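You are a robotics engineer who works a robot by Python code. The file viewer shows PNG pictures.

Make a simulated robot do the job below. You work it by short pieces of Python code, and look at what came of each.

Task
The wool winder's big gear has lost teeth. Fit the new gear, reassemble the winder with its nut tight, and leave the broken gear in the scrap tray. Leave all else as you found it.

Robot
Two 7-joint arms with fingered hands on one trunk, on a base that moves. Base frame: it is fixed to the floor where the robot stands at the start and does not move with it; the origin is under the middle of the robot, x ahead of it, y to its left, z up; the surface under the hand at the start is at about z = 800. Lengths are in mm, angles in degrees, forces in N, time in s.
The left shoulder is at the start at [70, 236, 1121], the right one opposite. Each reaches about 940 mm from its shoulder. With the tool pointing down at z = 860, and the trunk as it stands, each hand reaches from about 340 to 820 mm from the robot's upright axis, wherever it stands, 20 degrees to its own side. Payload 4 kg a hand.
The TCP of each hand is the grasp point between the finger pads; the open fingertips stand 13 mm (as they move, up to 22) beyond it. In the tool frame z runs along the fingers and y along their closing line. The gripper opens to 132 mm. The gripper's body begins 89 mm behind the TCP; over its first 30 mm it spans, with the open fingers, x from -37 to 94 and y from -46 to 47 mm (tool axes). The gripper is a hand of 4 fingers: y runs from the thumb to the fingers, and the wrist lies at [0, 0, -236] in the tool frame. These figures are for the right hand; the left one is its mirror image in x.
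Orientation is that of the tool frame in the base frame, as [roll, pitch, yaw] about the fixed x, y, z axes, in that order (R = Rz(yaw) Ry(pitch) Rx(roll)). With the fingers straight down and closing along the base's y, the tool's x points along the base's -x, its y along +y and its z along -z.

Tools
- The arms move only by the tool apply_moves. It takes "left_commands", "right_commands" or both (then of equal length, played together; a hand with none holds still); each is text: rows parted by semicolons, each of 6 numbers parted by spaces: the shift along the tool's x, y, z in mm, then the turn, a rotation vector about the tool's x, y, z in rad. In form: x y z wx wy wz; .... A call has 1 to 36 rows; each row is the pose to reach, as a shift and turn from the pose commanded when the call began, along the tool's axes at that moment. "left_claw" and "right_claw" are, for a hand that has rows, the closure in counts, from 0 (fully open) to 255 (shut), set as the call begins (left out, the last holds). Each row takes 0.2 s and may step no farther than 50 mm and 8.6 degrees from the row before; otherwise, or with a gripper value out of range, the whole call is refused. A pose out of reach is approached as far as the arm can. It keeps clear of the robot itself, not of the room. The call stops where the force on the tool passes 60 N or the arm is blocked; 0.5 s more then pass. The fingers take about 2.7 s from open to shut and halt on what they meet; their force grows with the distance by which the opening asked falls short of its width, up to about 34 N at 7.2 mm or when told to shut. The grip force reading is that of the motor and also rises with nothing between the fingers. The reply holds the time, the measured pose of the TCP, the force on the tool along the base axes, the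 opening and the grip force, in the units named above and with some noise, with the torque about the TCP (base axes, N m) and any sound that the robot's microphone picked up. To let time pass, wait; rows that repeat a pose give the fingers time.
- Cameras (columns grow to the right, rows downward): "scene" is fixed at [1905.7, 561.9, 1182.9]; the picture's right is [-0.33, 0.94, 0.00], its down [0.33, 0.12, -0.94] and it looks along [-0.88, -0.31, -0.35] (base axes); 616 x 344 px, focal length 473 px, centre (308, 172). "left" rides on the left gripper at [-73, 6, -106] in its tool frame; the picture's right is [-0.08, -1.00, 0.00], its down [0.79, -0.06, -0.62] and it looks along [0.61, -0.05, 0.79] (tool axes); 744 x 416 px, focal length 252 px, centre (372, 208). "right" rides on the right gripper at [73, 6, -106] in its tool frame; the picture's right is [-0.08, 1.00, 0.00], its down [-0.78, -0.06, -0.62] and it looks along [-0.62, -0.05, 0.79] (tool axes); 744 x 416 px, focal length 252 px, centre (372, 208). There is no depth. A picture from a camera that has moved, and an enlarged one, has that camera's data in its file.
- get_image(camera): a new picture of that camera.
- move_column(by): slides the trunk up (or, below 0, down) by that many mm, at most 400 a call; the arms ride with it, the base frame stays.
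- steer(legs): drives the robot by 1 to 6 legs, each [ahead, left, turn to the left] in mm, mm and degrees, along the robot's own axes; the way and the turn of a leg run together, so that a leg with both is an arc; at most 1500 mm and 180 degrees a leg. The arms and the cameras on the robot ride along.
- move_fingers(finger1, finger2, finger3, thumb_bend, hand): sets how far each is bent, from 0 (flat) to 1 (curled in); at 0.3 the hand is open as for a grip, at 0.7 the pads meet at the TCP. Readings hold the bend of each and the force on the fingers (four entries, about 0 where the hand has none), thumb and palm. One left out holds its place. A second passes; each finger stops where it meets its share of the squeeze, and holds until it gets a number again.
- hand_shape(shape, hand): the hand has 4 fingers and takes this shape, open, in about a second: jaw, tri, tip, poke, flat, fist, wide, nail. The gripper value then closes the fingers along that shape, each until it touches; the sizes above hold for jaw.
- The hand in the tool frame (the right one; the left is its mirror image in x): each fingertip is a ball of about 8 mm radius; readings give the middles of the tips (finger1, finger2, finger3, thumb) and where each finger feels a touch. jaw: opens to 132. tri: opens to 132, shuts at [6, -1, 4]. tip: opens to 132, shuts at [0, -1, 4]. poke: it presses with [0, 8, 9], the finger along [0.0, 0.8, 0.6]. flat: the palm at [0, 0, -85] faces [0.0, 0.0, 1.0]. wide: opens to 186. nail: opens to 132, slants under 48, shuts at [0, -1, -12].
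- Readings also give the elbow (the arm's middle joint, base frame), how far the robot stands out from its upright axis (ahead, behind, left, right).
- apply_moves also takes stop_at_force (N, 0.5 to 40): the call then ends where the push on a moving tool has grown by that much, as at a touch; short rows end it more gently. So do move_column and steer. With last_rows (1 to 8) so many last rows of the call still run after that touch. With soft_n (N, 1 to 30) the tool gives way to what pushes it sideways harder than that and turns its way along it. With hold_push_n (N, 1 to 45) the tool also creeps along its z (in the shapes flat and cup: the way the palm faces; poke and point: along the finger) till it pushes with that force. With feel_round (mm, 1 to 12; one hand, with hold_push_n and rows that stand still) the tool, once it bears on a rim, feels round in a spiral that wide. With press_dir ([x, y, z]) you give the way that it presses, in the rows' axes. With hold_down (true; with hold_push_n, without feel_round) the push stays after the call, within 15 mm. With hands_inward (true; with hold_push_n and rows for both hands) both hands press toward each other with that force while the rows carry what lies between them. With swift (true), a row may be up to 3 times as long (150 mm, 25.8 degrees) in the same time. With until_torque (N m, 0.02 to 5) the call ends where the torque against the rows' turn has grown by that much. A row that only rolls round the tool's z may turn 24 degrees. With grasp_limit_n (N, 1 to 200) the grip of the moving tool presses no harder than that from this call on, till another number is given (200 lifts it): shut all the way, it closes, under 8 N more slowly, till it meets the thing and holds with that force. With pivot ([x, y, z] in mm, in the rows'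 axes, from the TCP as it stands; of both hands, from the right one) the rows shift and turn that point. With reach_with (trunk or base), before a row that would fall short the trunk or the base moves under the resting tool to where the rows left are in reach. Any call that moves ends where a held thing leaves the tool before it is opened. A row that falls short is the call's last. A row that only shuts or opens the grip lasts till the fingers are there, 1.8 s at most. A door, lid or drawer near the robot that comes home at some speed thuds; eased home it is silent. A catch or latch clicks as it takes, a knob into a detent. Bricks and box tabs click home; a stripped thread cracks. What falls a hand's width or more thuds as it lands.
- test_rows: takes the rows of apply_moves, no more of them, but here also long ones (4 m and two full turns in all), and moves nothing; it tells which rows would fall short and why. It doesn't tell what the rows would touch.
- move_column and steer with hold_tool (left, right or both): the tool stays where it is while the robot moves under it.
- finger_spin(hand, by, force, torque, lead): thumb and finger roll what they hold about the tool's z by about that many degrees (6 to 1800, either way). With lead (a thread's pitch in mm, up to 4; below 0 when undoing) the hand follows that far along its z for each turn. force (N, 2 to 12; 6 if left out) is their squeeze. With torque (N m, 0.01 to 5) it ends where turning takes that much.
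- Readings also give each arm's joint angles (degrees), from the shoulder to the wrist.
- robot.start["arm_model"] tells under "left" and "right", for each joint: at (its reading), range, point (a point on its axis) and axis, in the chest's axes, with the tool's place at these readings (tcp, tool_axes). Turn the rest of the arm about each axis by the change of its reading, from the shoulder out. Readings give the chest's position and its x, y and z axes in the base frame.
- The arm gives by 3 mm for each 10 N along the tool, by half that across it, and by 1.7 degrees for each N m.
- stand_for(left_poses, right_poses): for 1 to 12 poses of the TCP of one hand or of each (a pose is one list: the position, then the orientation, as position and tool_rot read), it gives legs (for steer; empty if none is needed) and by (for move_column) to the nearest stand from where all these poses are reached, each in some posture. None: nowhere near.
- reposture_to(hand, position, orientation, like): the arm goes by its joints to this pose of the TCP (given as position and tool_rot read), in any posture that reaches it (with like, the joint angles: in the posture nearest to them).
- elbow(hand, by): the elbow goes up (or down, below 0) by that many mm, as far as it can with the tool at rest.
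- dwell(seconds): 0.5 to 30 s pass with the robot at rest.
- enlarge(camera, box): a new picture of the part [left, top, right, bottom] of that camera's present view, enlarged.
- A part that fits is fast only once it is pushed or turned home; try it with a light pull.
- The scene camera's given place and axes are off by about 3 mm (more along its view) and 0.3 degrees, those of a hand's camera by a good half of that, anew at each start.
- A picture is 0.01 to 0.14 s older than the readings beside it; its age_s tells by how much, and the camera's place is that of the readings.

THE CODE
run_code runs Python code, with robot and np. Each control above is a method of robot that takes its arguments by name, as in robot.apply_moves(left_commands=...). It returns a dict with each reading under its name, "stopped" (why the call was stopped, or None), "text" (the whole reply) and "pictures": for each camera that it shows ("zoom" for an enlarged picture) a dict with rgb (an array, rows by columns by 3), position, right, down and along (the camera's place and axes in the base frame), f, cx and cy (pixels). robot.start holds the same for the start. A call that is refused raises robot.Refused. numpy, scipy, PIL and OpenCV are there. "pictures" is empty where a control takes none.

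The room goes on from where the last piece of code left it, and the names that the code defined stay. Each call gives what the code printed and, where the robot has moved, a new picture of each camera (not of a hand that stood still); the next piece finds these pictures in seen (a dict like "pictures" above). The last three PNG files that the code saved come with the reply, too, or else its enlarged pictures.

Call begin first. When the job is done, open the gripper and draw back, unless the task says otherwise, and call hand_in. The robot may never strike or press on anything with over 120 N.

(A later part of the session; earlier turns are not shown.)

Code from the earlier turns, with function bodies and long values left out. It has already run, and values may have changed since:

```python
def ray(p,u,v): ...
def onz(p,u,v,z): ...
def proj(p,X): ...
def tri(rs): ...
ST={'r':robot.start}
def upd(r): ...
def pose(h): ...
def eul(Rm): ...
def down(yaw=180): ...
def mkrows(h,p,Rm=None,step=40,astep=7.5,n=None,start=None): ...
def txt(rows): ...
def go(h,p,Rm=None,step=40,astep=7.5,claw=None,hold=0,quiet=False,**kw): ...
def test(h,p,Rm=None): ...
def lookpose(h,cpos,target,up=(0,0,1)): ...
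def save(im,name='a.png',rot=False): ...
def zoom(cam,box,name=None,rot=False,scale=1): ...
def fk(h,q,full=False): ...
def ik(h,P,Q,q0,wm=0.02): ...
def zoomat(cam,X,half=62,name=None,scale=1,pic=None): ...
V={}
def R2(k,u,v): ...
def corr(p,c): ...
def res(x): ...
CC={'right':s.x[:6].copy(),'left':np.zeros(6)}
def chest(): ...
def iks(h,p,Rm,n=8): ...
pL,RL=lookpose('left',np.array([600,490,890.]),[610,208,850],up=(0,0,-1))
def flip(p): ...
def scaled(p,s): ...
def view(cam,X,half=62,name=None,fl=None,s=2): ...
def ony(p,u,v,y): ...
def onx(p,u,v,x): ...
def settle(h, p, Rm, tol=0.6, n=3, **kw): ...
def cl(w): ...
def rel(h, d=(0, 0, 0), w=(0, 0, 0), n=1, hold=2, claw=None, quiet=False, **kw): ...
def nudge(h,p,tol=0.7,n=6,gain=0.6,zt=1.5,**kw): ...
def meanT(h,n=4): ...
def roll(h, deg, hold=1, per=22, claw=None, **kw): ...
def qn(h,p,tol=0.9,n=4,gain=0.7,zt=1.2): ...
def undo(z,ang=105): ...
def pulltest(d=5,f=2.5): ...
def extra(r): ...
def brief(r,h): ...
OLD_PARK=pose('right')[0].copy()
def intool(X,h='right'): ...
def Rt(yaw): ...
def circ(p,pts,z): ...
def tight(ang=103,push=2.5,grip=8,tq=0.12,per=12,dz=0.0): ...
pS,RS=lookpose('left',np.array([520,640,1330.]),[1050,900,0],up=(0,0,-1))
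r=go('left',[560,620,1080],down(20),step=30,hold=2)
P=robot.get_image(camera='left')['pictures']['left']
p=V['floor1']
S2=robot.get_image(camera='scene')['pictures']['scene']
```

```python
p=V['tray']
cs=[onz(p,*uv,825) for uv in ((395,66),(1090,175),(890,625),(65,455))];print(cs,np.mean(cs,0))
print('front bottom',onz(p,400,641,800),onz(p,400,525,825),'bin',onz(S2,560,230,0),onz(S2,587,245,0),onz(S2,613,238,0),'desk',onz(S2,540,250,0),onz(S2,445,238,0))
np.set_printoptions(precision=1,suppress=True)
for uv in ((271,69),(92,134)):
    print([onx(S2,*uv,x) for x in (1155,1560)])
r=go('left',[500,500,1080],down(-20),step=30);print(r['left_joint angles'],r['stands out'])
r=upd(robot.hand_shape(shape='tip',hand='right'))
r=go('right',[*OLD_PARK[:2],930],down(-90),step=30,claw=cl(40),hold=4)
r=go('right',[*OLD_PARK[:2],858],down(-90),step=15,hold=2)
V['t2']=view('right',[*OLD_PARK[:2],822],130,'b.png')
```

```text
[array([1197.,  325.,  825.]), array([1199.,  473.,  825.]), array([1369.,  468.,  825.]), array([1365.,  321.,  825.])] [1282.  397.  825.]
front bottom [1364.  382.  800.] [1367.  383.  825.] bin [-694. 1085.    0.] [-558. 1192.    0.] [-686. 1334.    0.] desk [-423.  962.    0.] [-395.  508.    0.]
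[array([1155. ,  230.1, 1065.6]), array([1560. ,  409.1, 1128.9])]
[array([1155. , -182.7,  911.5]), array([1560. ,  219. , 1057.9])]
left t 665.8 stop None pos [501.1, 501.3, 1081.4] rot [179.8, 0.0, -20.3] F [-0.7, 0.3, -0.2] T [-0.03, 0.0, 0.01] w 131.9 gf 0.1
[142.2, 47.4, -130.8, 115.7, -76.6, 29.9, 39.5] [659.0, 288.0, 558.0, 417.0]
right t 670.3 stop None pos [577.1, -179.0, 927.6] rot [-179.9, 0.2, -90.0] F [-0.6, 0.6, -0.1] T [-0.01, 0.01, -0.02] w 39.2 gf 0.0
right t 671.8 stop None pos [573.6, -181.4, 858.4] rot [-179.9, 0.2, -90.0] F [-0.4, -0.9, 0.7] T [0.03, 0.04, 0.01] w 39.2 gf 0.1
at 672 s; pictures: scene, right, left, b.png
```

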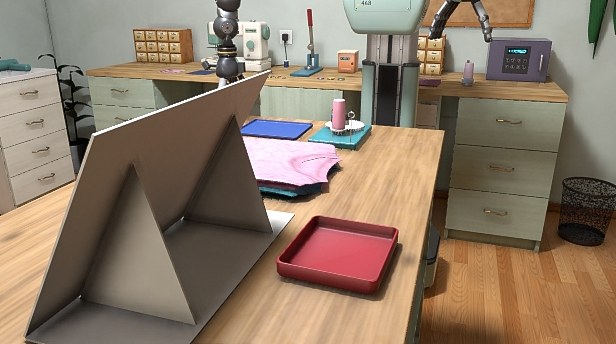

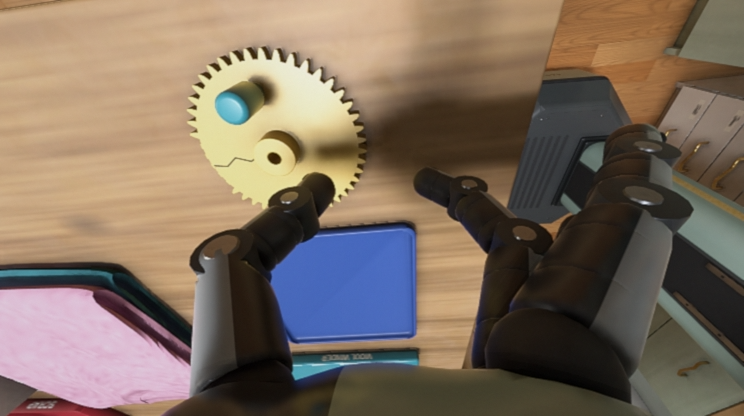

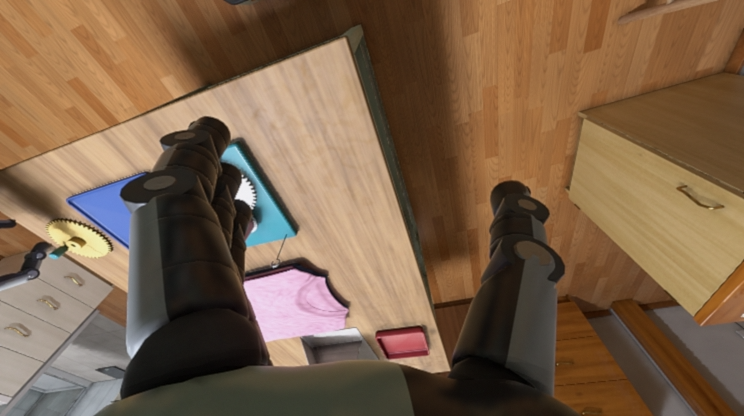

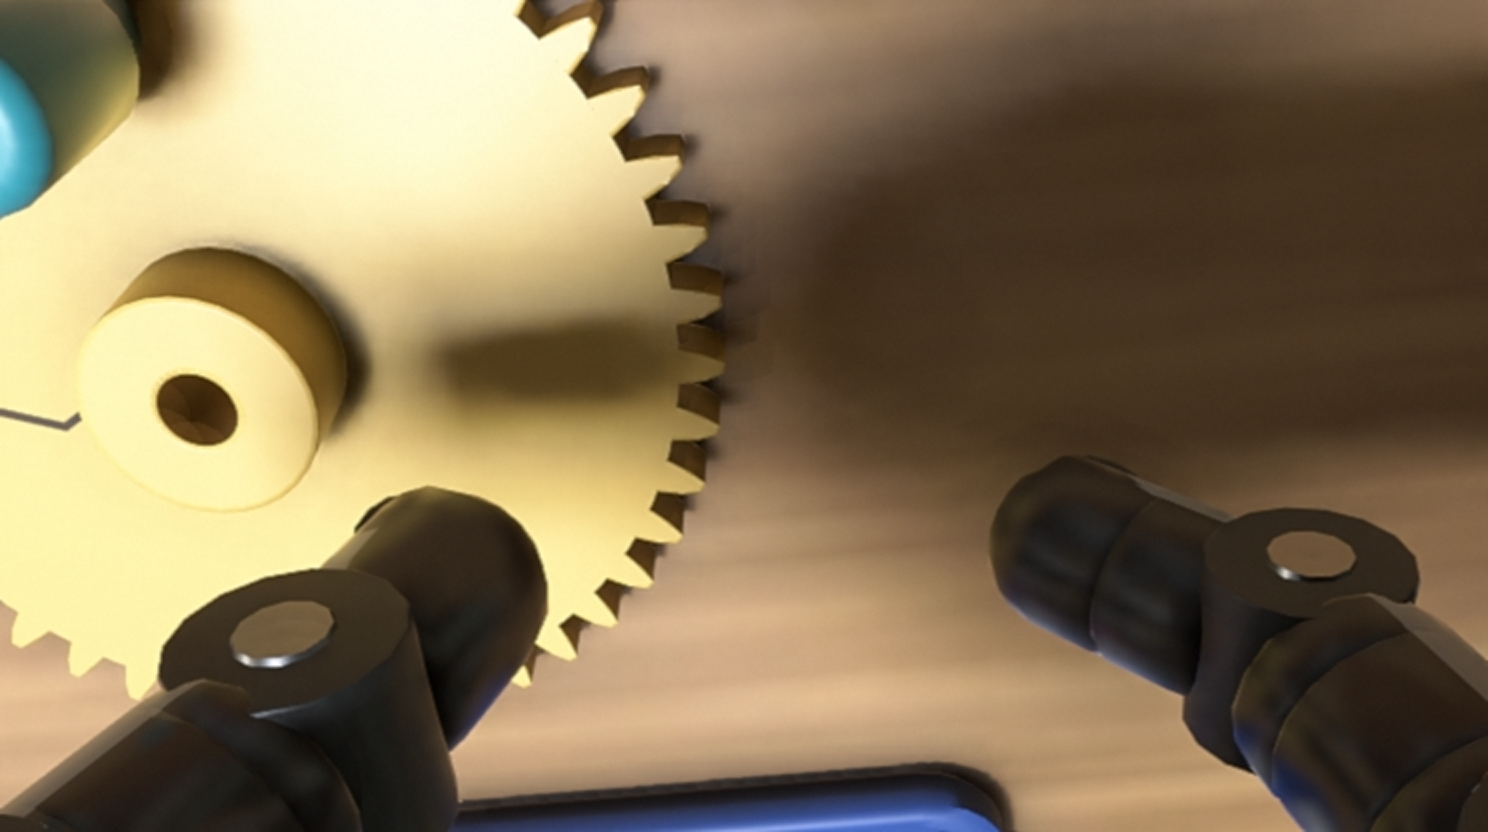

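```python
print('now',onz(V['t2'],197,410,822.3),'when parked',onz(V['oldpark'],747,371,822.3),'left cam at 657 s',ony(V['t4'],940,365,-215))
P=corr(seen['right'],CC['right'])
print('handle',onz(P,232,105,841),'blue corner',onz(P,415,226,808),'earlier',onz(V['oldpark'],985,775,808))
r=upd(robot.dwell(seconds=1));print(r['text'])
V['t5']=view('right',[634,-185,822],130,'b.png')
V['t6']=view('scene',[610,120,850],80,'a.png')
```

```text
now [ 635.1 -184.8  822.3] when parked [ 574.3 -184.6  822.3] left cam at 657 s [ 571.5 -215.   841.5]
handle [ 637.6 -222.8  841. ] blue corner [ 543.5 -106.9  808. ] earlier [ 545.6 -111.7  808. ]
clock: 672.8
left_position: [502.4, 500.4, 1081.2]
left_tool_rot: [179.7, 0.1, -20.2]
left_contact_force: [0.2, 0.3, 0.4]
left_mean force: [0.04, 0.14, 0.18]
left_torque: [0.01, 0.0, -0.01]
left_gripper_width: 131.9
left_gripper_force: 0.0
left_shape: jaw
left_bend: [0.3, 0.3, 0.3, 0.3]
left_finger forces: [0.0, 0.0, 0.0, 0.0, 0.0, 0.0]
left_fingertips: [[-23.3, 74.5, 5.1], [-0.1, 74.1, 5.4], [22.9, 73.5, 5.4], [-0.6, -75.5, 3.5]]
left_joint angles: [142.0, 47.3, -130.8, 115.5, -76.5, 29.9, 39.6]
left_elbow: [275.2, 683.9, 1428.9]
right_position: [573.4, -180.9, 858.6]
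right_tool_rot: [-179.9, 0.2, -90.0]
right_contact_force: [0.9, 0.1, 0.3]
right_mean force: [-0.02, -0.04, -0.06]
right_torque: [-0.02, 0.0, -0.02]
right_gripper_width: 39.2
right_gripper_force: 0.1
right_shape: tip
right_bend: [0.01, 0.58, 0.01, 0.58]
right_finger forces: [0.0, 0.0, 0.1, 0.0, 0.0, 0.0]
right_fingertips: [[23.1, 102.9, -13.5], [0.4, 28.2, 5.2], [-22.7, 102.2, -11.6], [0.6, -30.3, 4.8]]
right_joint angles: [105.5, 52.7, -126.6, 90.7, -65.5, 8.9, -53.1]
right_elbow: [325.6, -287.4, 1285.4]
trunk travel left (down, up): [-719.0, 221.0]
robot x, y, heading: [30.8, 212.1, -0.1]
stands out: [612.0, 288.0, 557.0, 578.0]
chest position: [36.6, 212.9, 1240.3]
chest axes: [[1.0, -0.0032, -0.0034], [0.0032, 1.0, 0.0003], [0.0034, -0.0003, 1.0]]
at 673 s; pictures: scene, b.png, a.png
```

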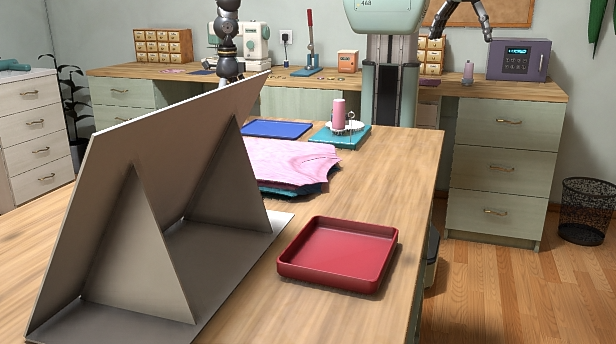

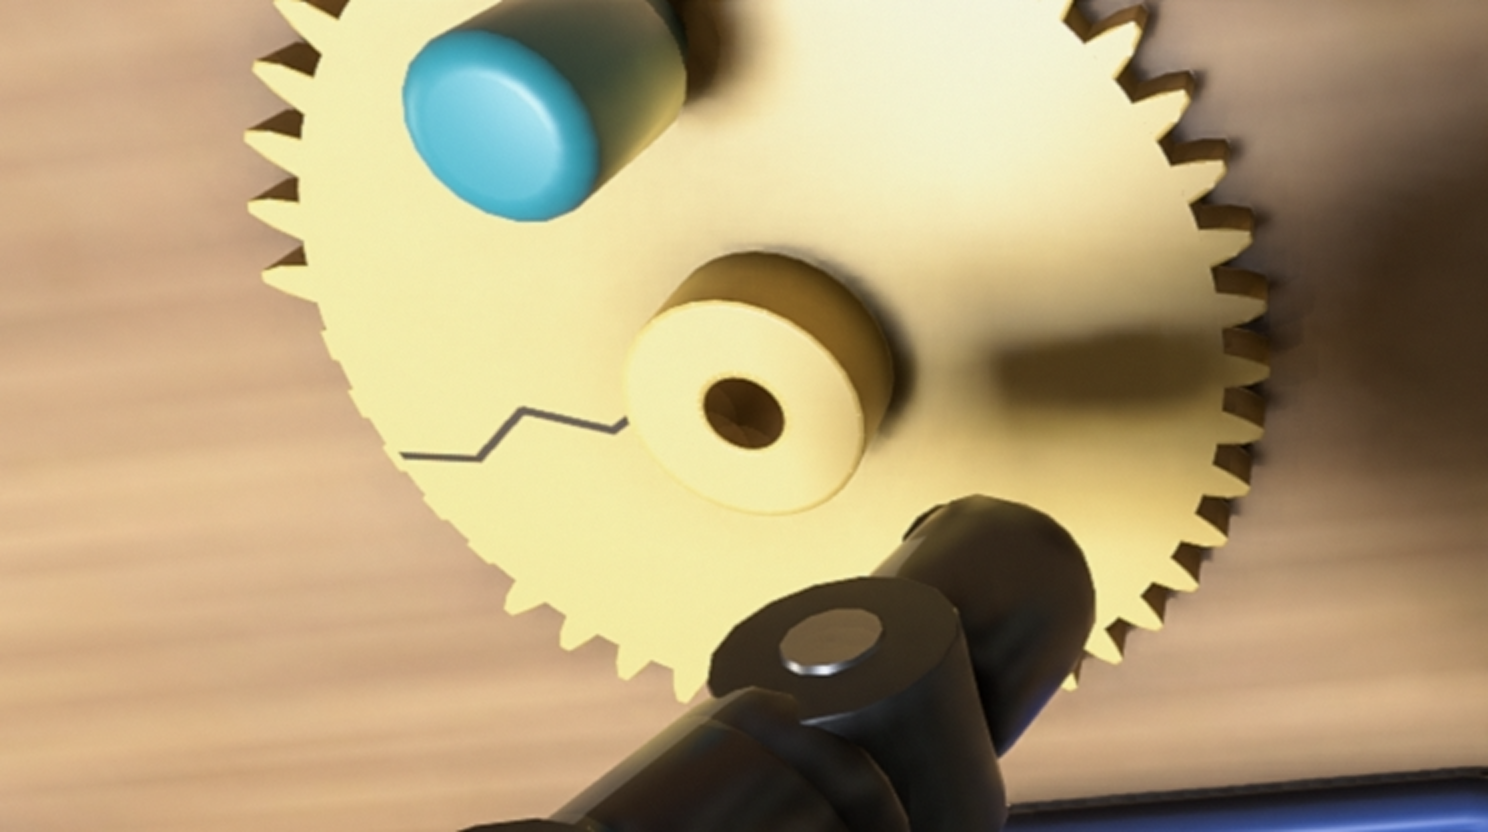

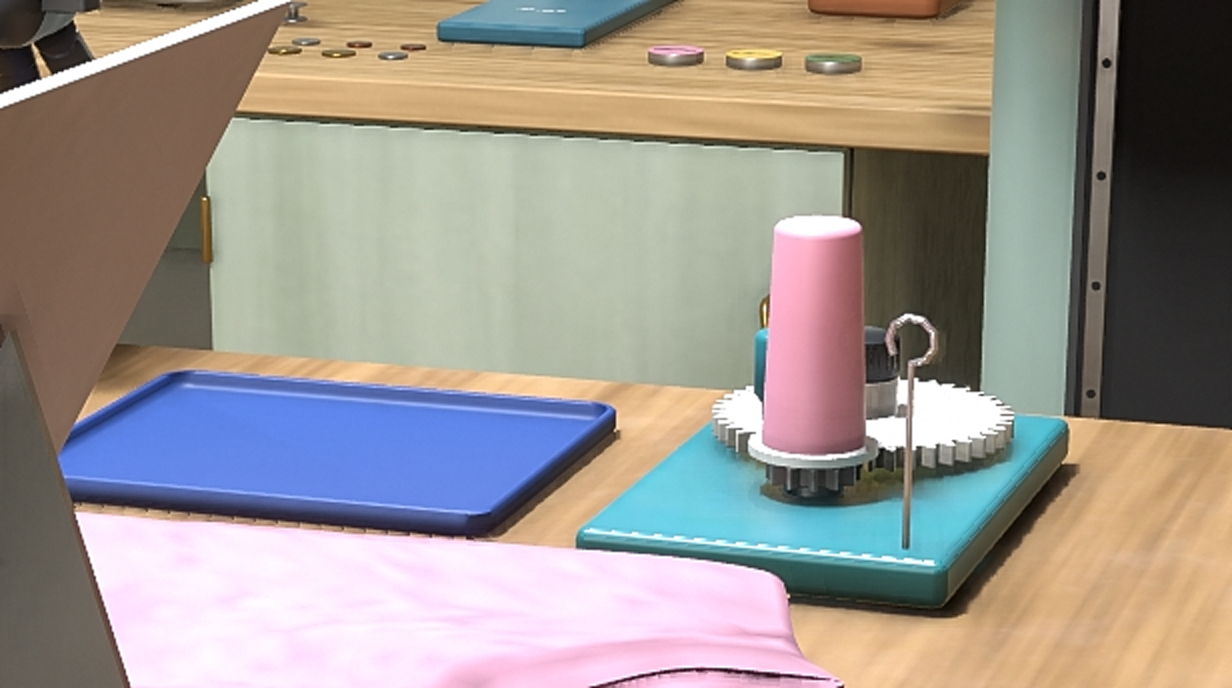

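```python
r=rel('right',(0,0,12),n=1,hold=0,quiet=True)
r=go('right',[635,-183,870],down(-88),step=20,hold=1)
r=go('right',[635,-183,848],down(-88),step=10,hold=2)
V['t2']=view('right',[635,-183,822],130,'b.png')
```

```text
right t 674.9 stop None pos [634.3, -182.7, 869.7] rot [179.8, -0.1, -88.0] F [0.0, 0.2, 0.6] T [0.02, 0.01, 0.01] w 39.2 gf 0.1
right t 675.9 stop None pos [635.4, -183.6, 847.0] rot [-179.7, -0.1, -88.1] F [0.7, 0.9, 0.6] T [-0.01, 0.02, 0.04] w 39.2 gf 0.0
at 676 s; pictures: scene, right, b.png
```

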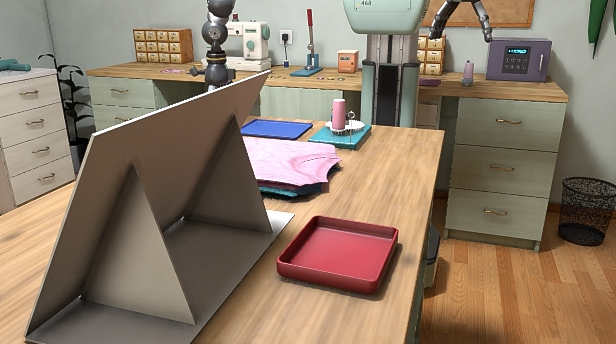

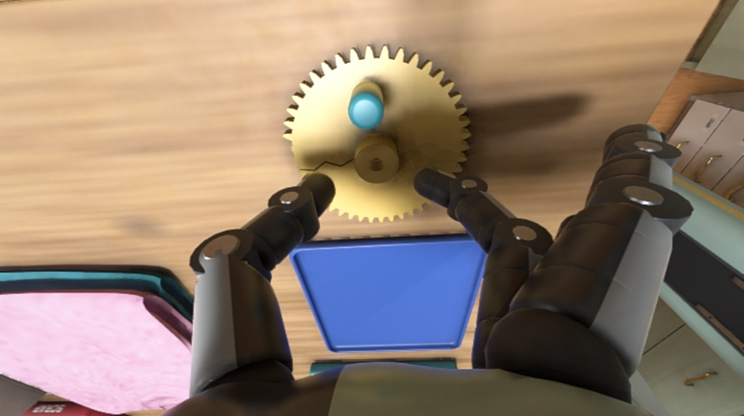

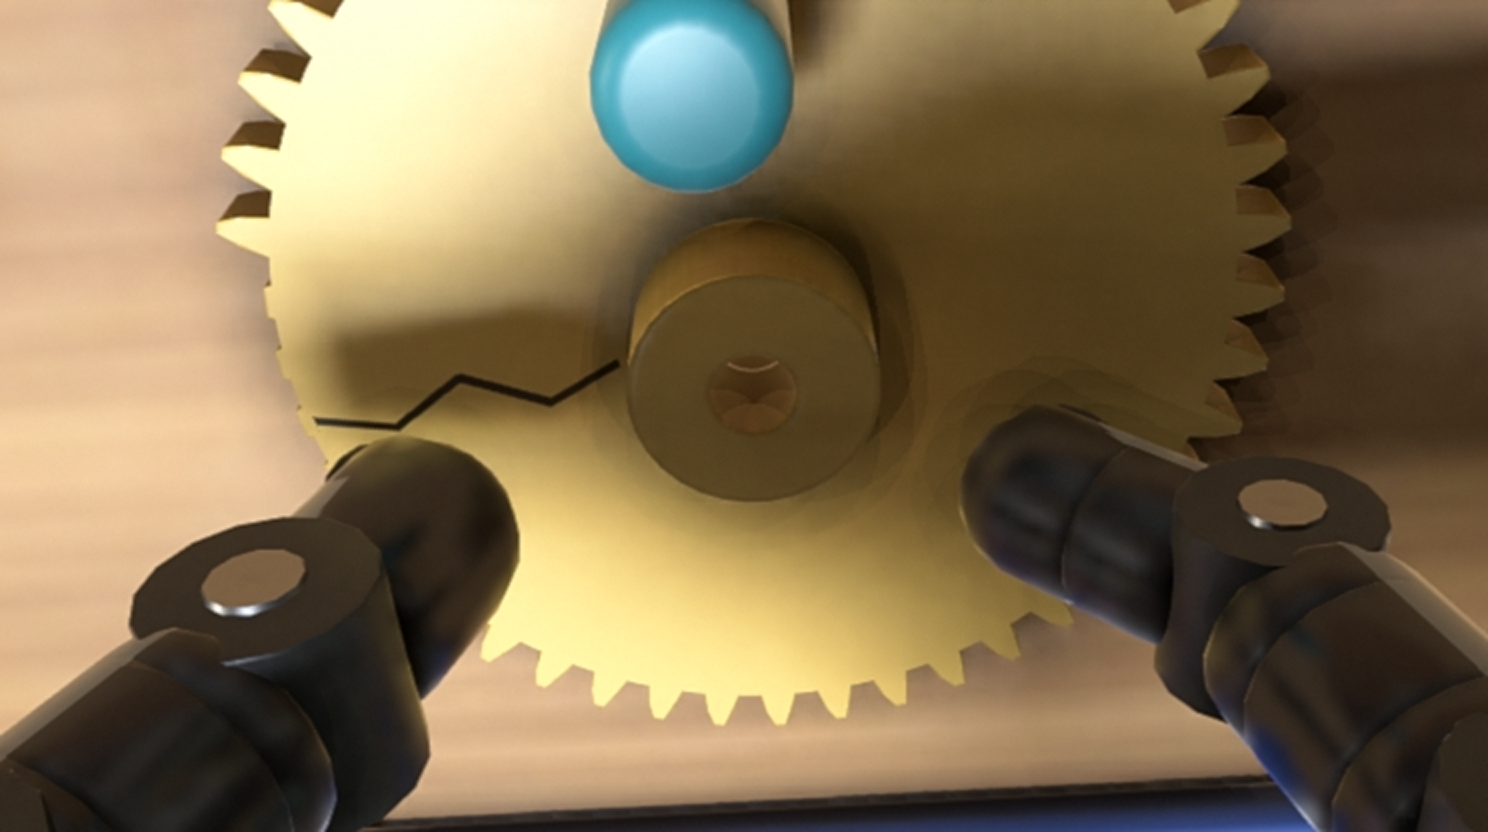

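```python
X=onz(V['t2'],753,394,822.3);print(X)
d=X-pose('right')[0]
r=rel('right',(d[0]*0.7,d[1]*0.7,-18),n=4,hold=1,stop_at_force=3)
r=rel('right',(0,0,-12),n=12,hold=0,stop_at_force=2)
V['t2']=view('right',pose('right')[0],130,'b.png')
```

```text
[ 634.6 -184.7  822.3]
right t 677.1 stop None pos [635.5, -183.8, 828.4] rot [-179.7, -0.1, -88.1] F [0.6, 0.7, 0.1] T [-0.01, 0.01, 0.04] w 39.2 gf 0.0
right t 679.6 stop stopped in row 10 (right hand): the force on the tool changed by as much as was asked; the commanded pose now lies on the row's line, as far along as the tool got pos [635.1, -183.6, 822.8] rot [-179.7, -0.2, -88.1] F [-0.2, 0.3, -0.5] T [0.0, 0.01, -0.03] w 39.6 gf 0.0
at 680 s; pictures: scene, right, b.png
```

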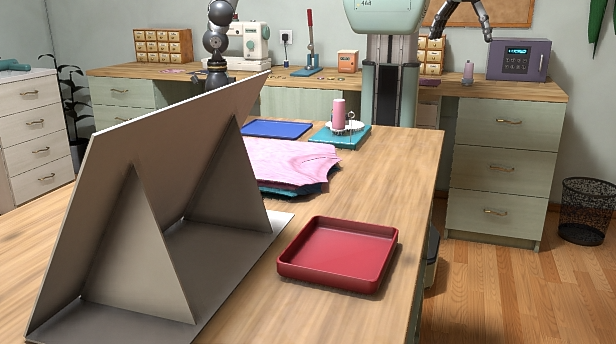

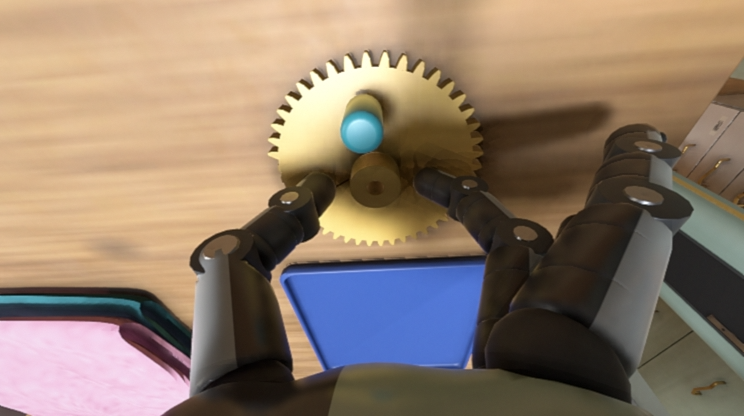

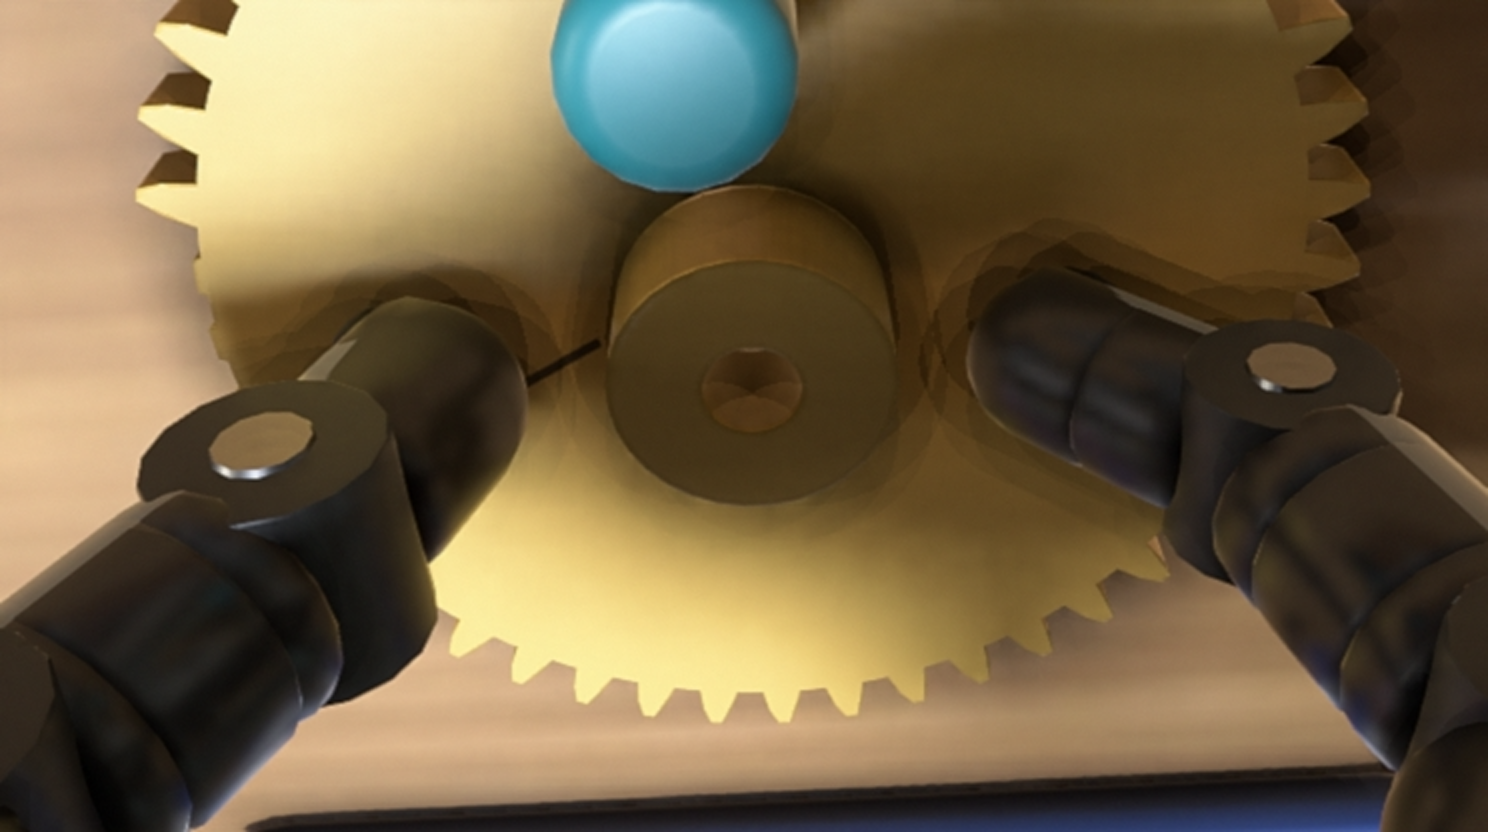

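```python
r=rel('right',(0,-1.1,0),hold=1)
r=rel('right',claw=255,hold=12,grasp_limit_n=16)
print(r.get('right_mean force'),r['right_finger forces'],r['right_fingertips'],r.get('right_touch'))
r=rel('right',(0,0,24),n=8)
print(r.get('right_mean force'),r['right_finger forces'],r['right_fingertips'],r.get('right_touch'))
r=go('right',[600,-140,1000],down(-90),step=15,hold=2)
print(r.get('right_mean force'),r['right_finger forces'],r['right_elbow'],r['stands out'])
```

```text
right t 680.1 stop None pos [635.7, -184.1, 823.4] rot [-179.7, -0.1, -88.1] F [-0.3, 0.3, 2.8] T [0.0, 0.05, 0.0] w 39.7 gf 0.1
right t 682.9 stop None pos [635.9, -184.6, 823.0] rot [-179.6, -0.1, -88.1] F [-1.0, -0.2, 0.2] T [-0.01, -0.01, -0.04] w 22.7 gf 7.3
[0.02, 0.08, 1.41] [0.1, 7.0, 0.0, 0.1, 9.0, 0.0] [[22.6, 85.8, 0.9], [-0.2, 18.3, 5.3], [-23.0, 82.5, 1.9], [0.1, -18.6, 3.1]] [None, [2.1, 14.5, 4.9], None, [-0.6, -14.4, 5.5]]
right t 685.0 stop None pos [635.8, -184.2, 845.9] rot [-179.7, -0.1, -88.1] F [0.5, -0.2, -1.0] T [-0.01, 0.0, 0.0] w 20.9 gf 15.8
[-0.11, -0.15, -0.93] [0.0, 13.9, 0.0, 0.0, 14.9, 0.0] [[23.1, 85.9, -0.2], [-0.2, 18.3, 5.3], [-23.5, 78.9, 4.4], [0.6, -18.2, 2.8]] [None, [1.3, 13.6, 4.8], None, [-1.1, -12.9, 4.1]]
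right t 687.9 stop None pos [599.5, -142.2, 1000.9] rot [179.9, 0.3, -90.0] F [0.1, 0.7, -0.5] T [0.01, -0.02, -0.02] w 21.2 gf 16.1
[-0.38, -0.27, -0.48] [0.0, 13.9, 0.0, 0.0, 15.0, 0.1] [333.9, -254.3, 1359.0] [632.0, 288.0, 557.0, 551.0]
at 688 s; pictures: scene, right
```

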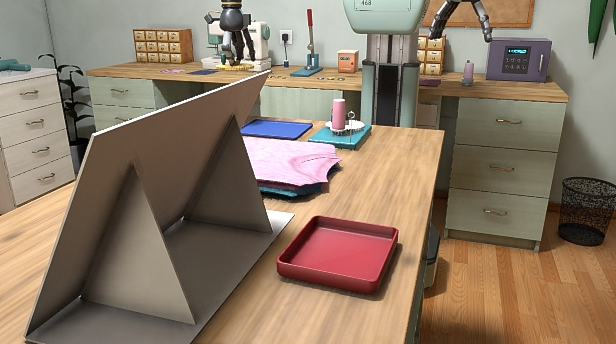

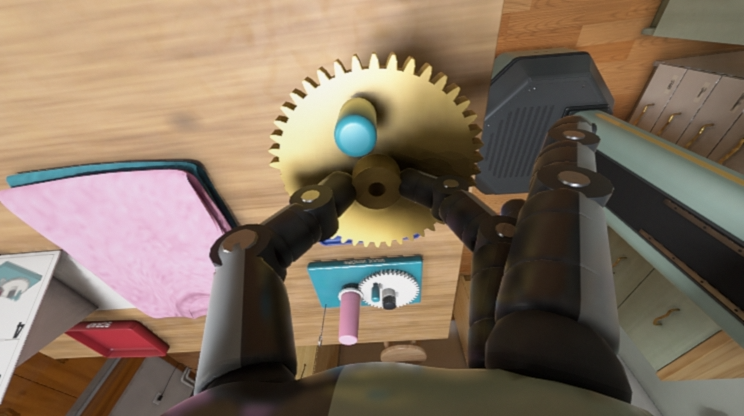

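```python
r=upd(robot.steer(legs=[[30,690,0]]));brief(r,'right');print(r['robot x, y, heading'],r['right_finger forces'],r['left_position'],r['stands out'])
```

```text
right t 692.1 stop None pos [632.5, 538.8, 999.3] rot [-179.9, 0.0, -89.9] F [0.3, 0.6, -1.1] T [0.02, 0.0, -0.01] w 21.2 gf 15.7
[59.7, 888.7, 0.1] [0.1, 13.8, 0.0, 0.0, 14.9, 0.0] [531.2, 1181.2, 1080.4] [633.0, 288.0, 557.0, 549.0]
at 692 s; pictures: scene, right, left
```

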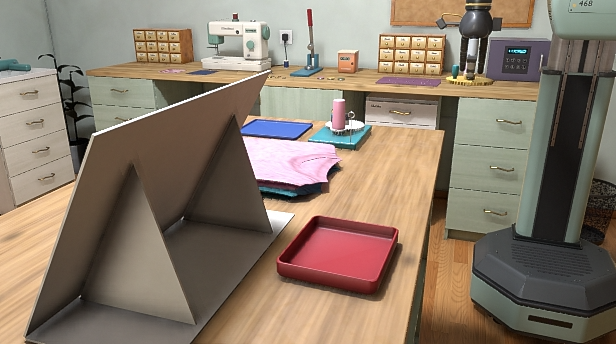

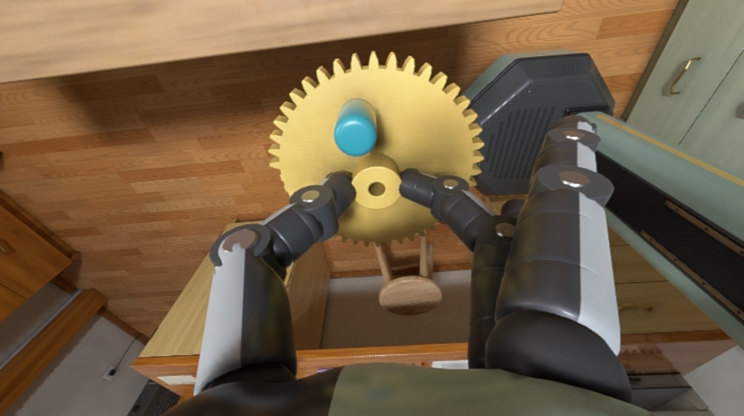

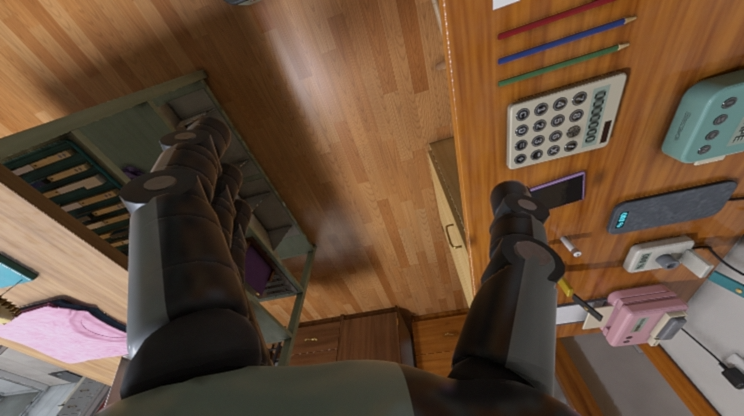

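```python
P=seen['left']
print('pencil',tri([ray(P,498,37),ray(V['floor1'],110,397)]),tri([ray(P,498,83),ray(V['floor1'],168,358)]))
z=tri([ray(P,498,37),ray(V['floor1'],110,397)])[0][2]
print('edge',onz(P,443,0,z),onz(P,470,290,z),'cab',onz(P,428,146,0),'table leg',onz(P,206,77,0),onz(P,314,250,0))
```

```text
pencil (array([ 534.3, 1355.8,  779.3]), [1.2609052757157693, 1.260905275715726]) (array([ 594.4, 1357.3,  780.7]), [2.7443475942200704, 2.744347594220002])
edge [ 474.8 1288.4  779.3] [1113.9 1299.2  779.3] cab [1047.5 1326.4    0. ] table leg [485.8 457.    0. ] [1601.2  470.3    0. ]
at 692 s; pictures: none, as the robot has not moved
```

```python
r=go('right',[590,440,980],down(-90),step=15,hold=1);print(r['right_elbow'],r['right_joint angles'],r['stands out'])
r=upd(robot.steer(legs=[[690,0,0]]));brief(r,'right');print(r['robot x, y, heading'],r['right_finger forces'],r['left_position'],r['right_elbow'])
```

```text
right t 694.2 stop None pos [590.3, 439.2, 980.8] rot [-179.9, 0.1, -89.9] F [-0.5, 0.6, -0.3] T [0.02, -0.01, 0.01] w 21.2 gf 16.3
[310.8, 372.4, 1335.3] [123.4, 58.8, -129.8, 90.7, -79.2, 16.4, -62.6] [591.0, 288.0, 556.0, 600.0]
right t 698.8 stop None pos [1274.4, 429.7, 980.4] rot [-179.9, 0.0, -90.5] F [0.4, 0.6, -1.6] T [-0.02, -0.02, 0.01] w 21.2 gf 15.9
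[753.9, 890.2, -0.6] [0.1, 13.8, 0.1, 0.1, 14.9, 0.1] [1225.3, 1171.0, 1081.2] [995.4, 365.4, 1333.0]
at 699 s; pictures: scene, right, left
```

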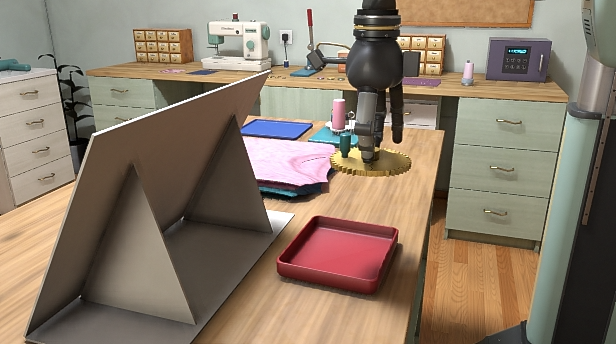

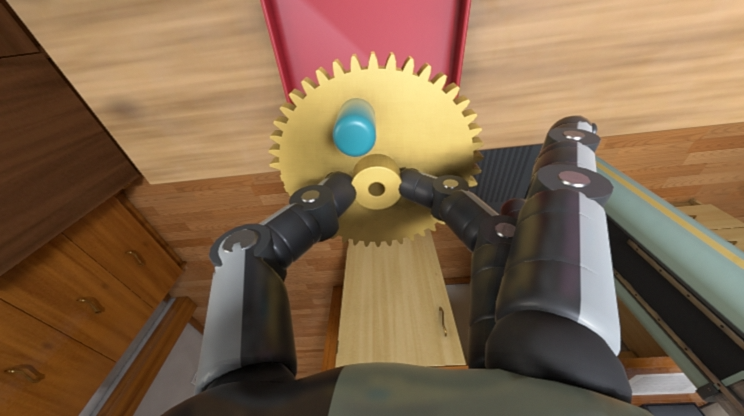

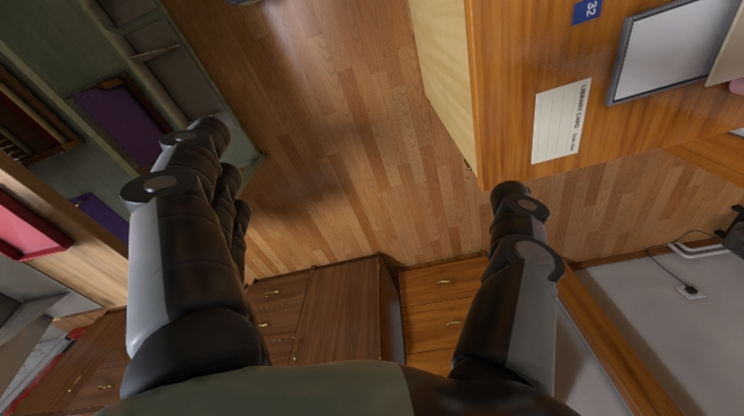

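```python
P=corr(seen['right'],CC['right'])
print([onz(P,*uv,825) for uv in ((261,0),(286,98),(471,0),(462,80))])
test('right',[1290,397,826],down(-90))
r=go('right',[1287,397,900],down(-90),step=12,hold=1)
r=go('right',[1287,397,856],down(-90),step=8,hold=2,stop_at_force=4)
V['t4']=view('scene',[1283,397,835],85,'a.png')
```

```text
[array([1356.8,  342. ,  825. ]), array([1359. ,  416.6,  825. ]), array([1188.7,  356.9,  825. ]), array([1188.2,  415.7,  825. ])]
every row is in reach
right fingertips at the last pose, as now bent (base frame): [[1204.0, 374.0, 826.0], [1273.0, 397.0, 821.0], [1213.0, 420.0, 822.0], [1309.0, 397.0, 823.0]]
right t 701.0 stop None pos [1289.2, 397.6, 901.2] rot [179.8, 0.1, -89.9] F [-0.5, -0.3, -1.0] T [0.01, 0.02, 0.0] w 21.2 gf 16.2
right t 703.3 stop None pos [1286.4, 396.8, 853.3] rot [179.8, 0.1, -89.9] F [0.3, -0.9, -2.1] T [0.0, -0.01, 0.0] w 21.2 gf 16.2
at 703 s; pictures: scene, right, a.png
```

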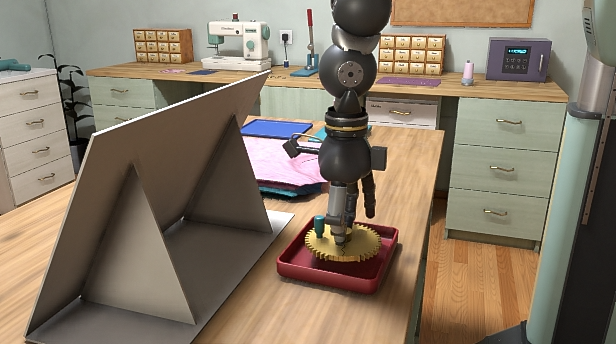

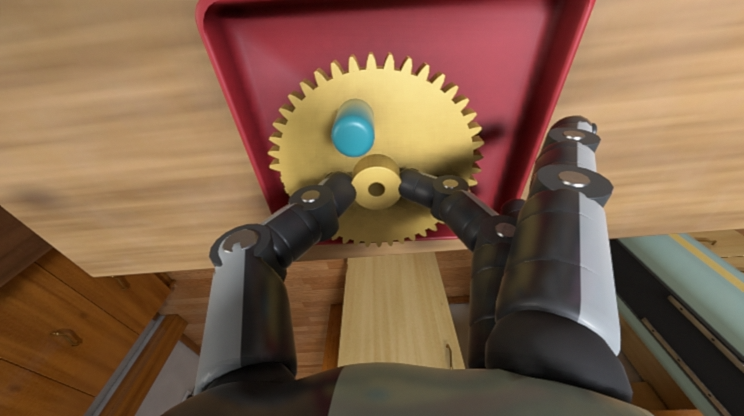

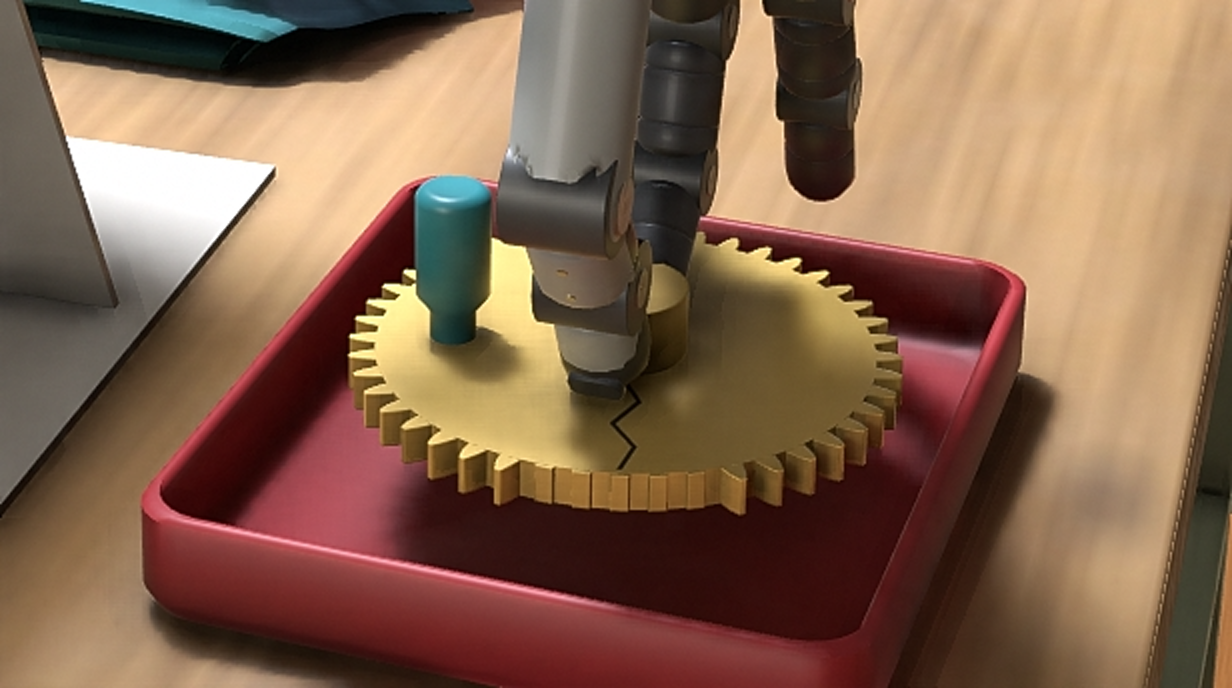

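```python
P=corr(seen['right'],CC['right'])
print([onz(P,*uv,825) for uv in ((196,14),(269,215),(597,0),(520,200),(445,239),(215,0))])
p=V['t4'];print('scene gear centre',(onz(p,348,365,839)+onz(p,902,372,839))/2)
r=rel('right',(-2,0,-10),n=5,hold=1,stop_at_force=3)
r=upd(robot.move_fingers(finger1=0,finger3=0,hand='right'));brief(r,'right');print(r['right_fingertips'],r['right_finger forces'],r['right_bend'],r.get('right_mean force'))
V['t4']=view('scene',[1283,397,835],85,'a.png')
```

```text
[array([1356.6,  319.7,  825. ]), array([1362.6,  431.3,  825. ]), array([1187.8,  328.5,  825. ]), array([1190.5,  432.3,  825. ]), array([1237.1,  465.5,  825. ]), array([1346.4,  315.9,  825. ])]
scene gear centre [1299.9  403.9  839. ]
right t 704.7 stop None pos [1284.4, 395.6, 845.1] rot [179.8, 0.1, -89.9] F [0.5, 0.3, -1.4] T [0.01, -0.01, 0.0] w 21.2 gf 16.4
right t 705.7 stop None pos [1284.4, 395.7, 845.2] rot [179.8, 0.1, -89.9] F [0.1, -0.2, -1.1] T [-0.01, -0.01, -0.01] w 92.3 gf 13.9
[[23.0, 86.4, -0.6], [0.0, 18.2, 3.7], [-23.0, 100.1, -9.9], [0.8, -18.9, 4.0]] [0.0, 14.0, 0.0, 0.0, 13.9, 0.0] [0.16, 0.65, 0.05, 0.64] [0.25, 0.05, -0.79]
at 706 s; pictures: scene, right, a.png
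```

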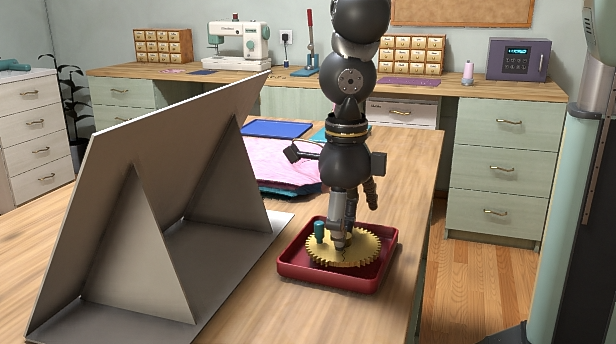

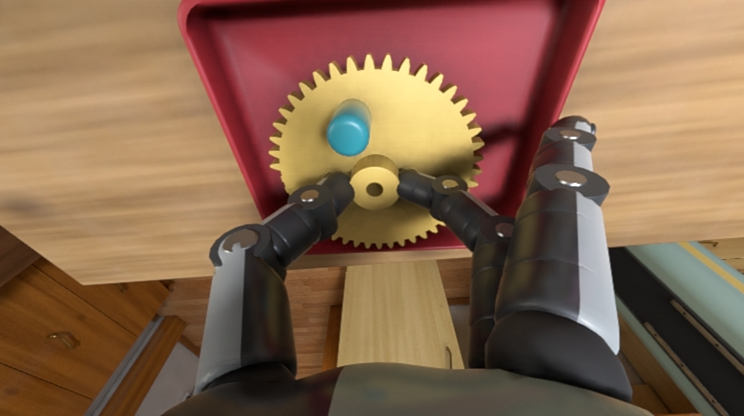

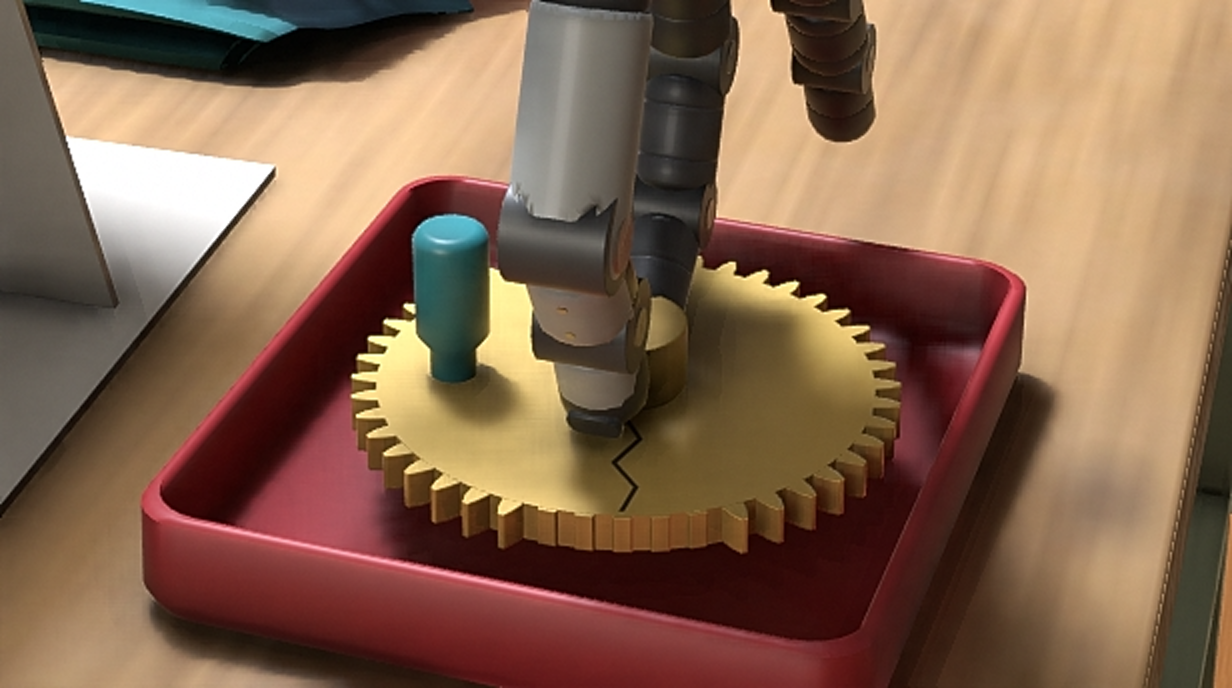

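```python
r=upd(robot.dwell(seconds=1));print(r['right_fingertips'],r['right_finger forces'],r['right_bend'])
r=upd(robot.move_fingers(finger1=0,hand='right'));print(r['right_fingertips'],r['right_finger forces'],r['right_bend'])
```

```text
[[23.0, 86.4, -0.6], [0.0, 18.2, 3.7], [-23.6, 102.2, -12.5], [0.8, -18.9, 4.0]] [0.1, 14.1, 0.0, 0.1, 14.0, 0.1] [0.16, 0.65, 0.02, 0.64]
[[23.0, 86.4, -0.6], [0.0, 18.2, 3.7], [-23.0, 104.6, -13.7], [0.8, -18.9, 4.0]] [0.0, 14.0, 0.1, 0.1, 14.0, 0.0] [0.16, 0.65, 0.0, 0.64]
at 708 s; pictures: scene
```

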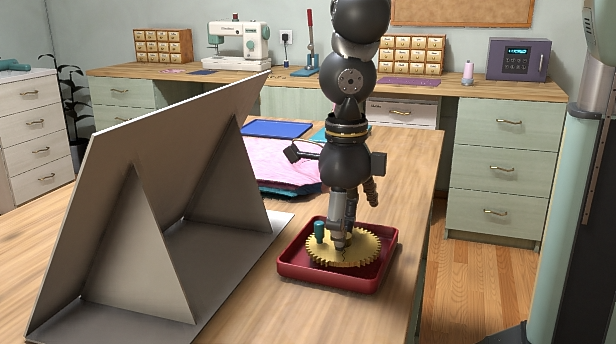

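```python
r=rel('right',(1,-1,0),w=(0,5,0),n=3,hold=1)
r=rel('right',(0,0,-22),n=22,hold=0,stop_at_force=2)
r=upd(robot.dwell(seconds=0.5));print(r['right_fingertips'],r['right_finger forces'],r['right_mean force'],r.get('right_touch'))
V['t4']=view('scene',[1283,397,825],85,'a.png')
```

```text
right t 708.6 stop None pos [1284.1, 395.7, 844.7] rot [175.1, -0.2, -90.0] F [-0.4, 0.0, -0.9] T [0.01, 0.01, 0.01] w 92.3 gf 14.1
right t 712.4 stop stopped in row 17 (right hand): the force on the tool changed by as much as was asked; the commanded pose now lies on the row's line, as far along as the tool got pos [1285.1, 395.0, 831.4] rot [175.3, -0.3, -90.0] F [-0.3, 0.2, 0.3] T [-0.03, -0.08, -0.04] w 92.4 gf 15.7
[[23.0, 86.4, -0.6], [0.0, 18.2, 3.7], [-23.0, 104.6, -13.7], [-0.2, -19.5, 3.5]] [0.0, 14.7, 0.1, 0.0, 16.6, 0.0] [0.05, -0.18, 0.74] [None, [-0.1, 13.6, 3.9], None, [-1.0, -13.9, 5.9]]
at 713 s; pictures: scene, right, a.png
```

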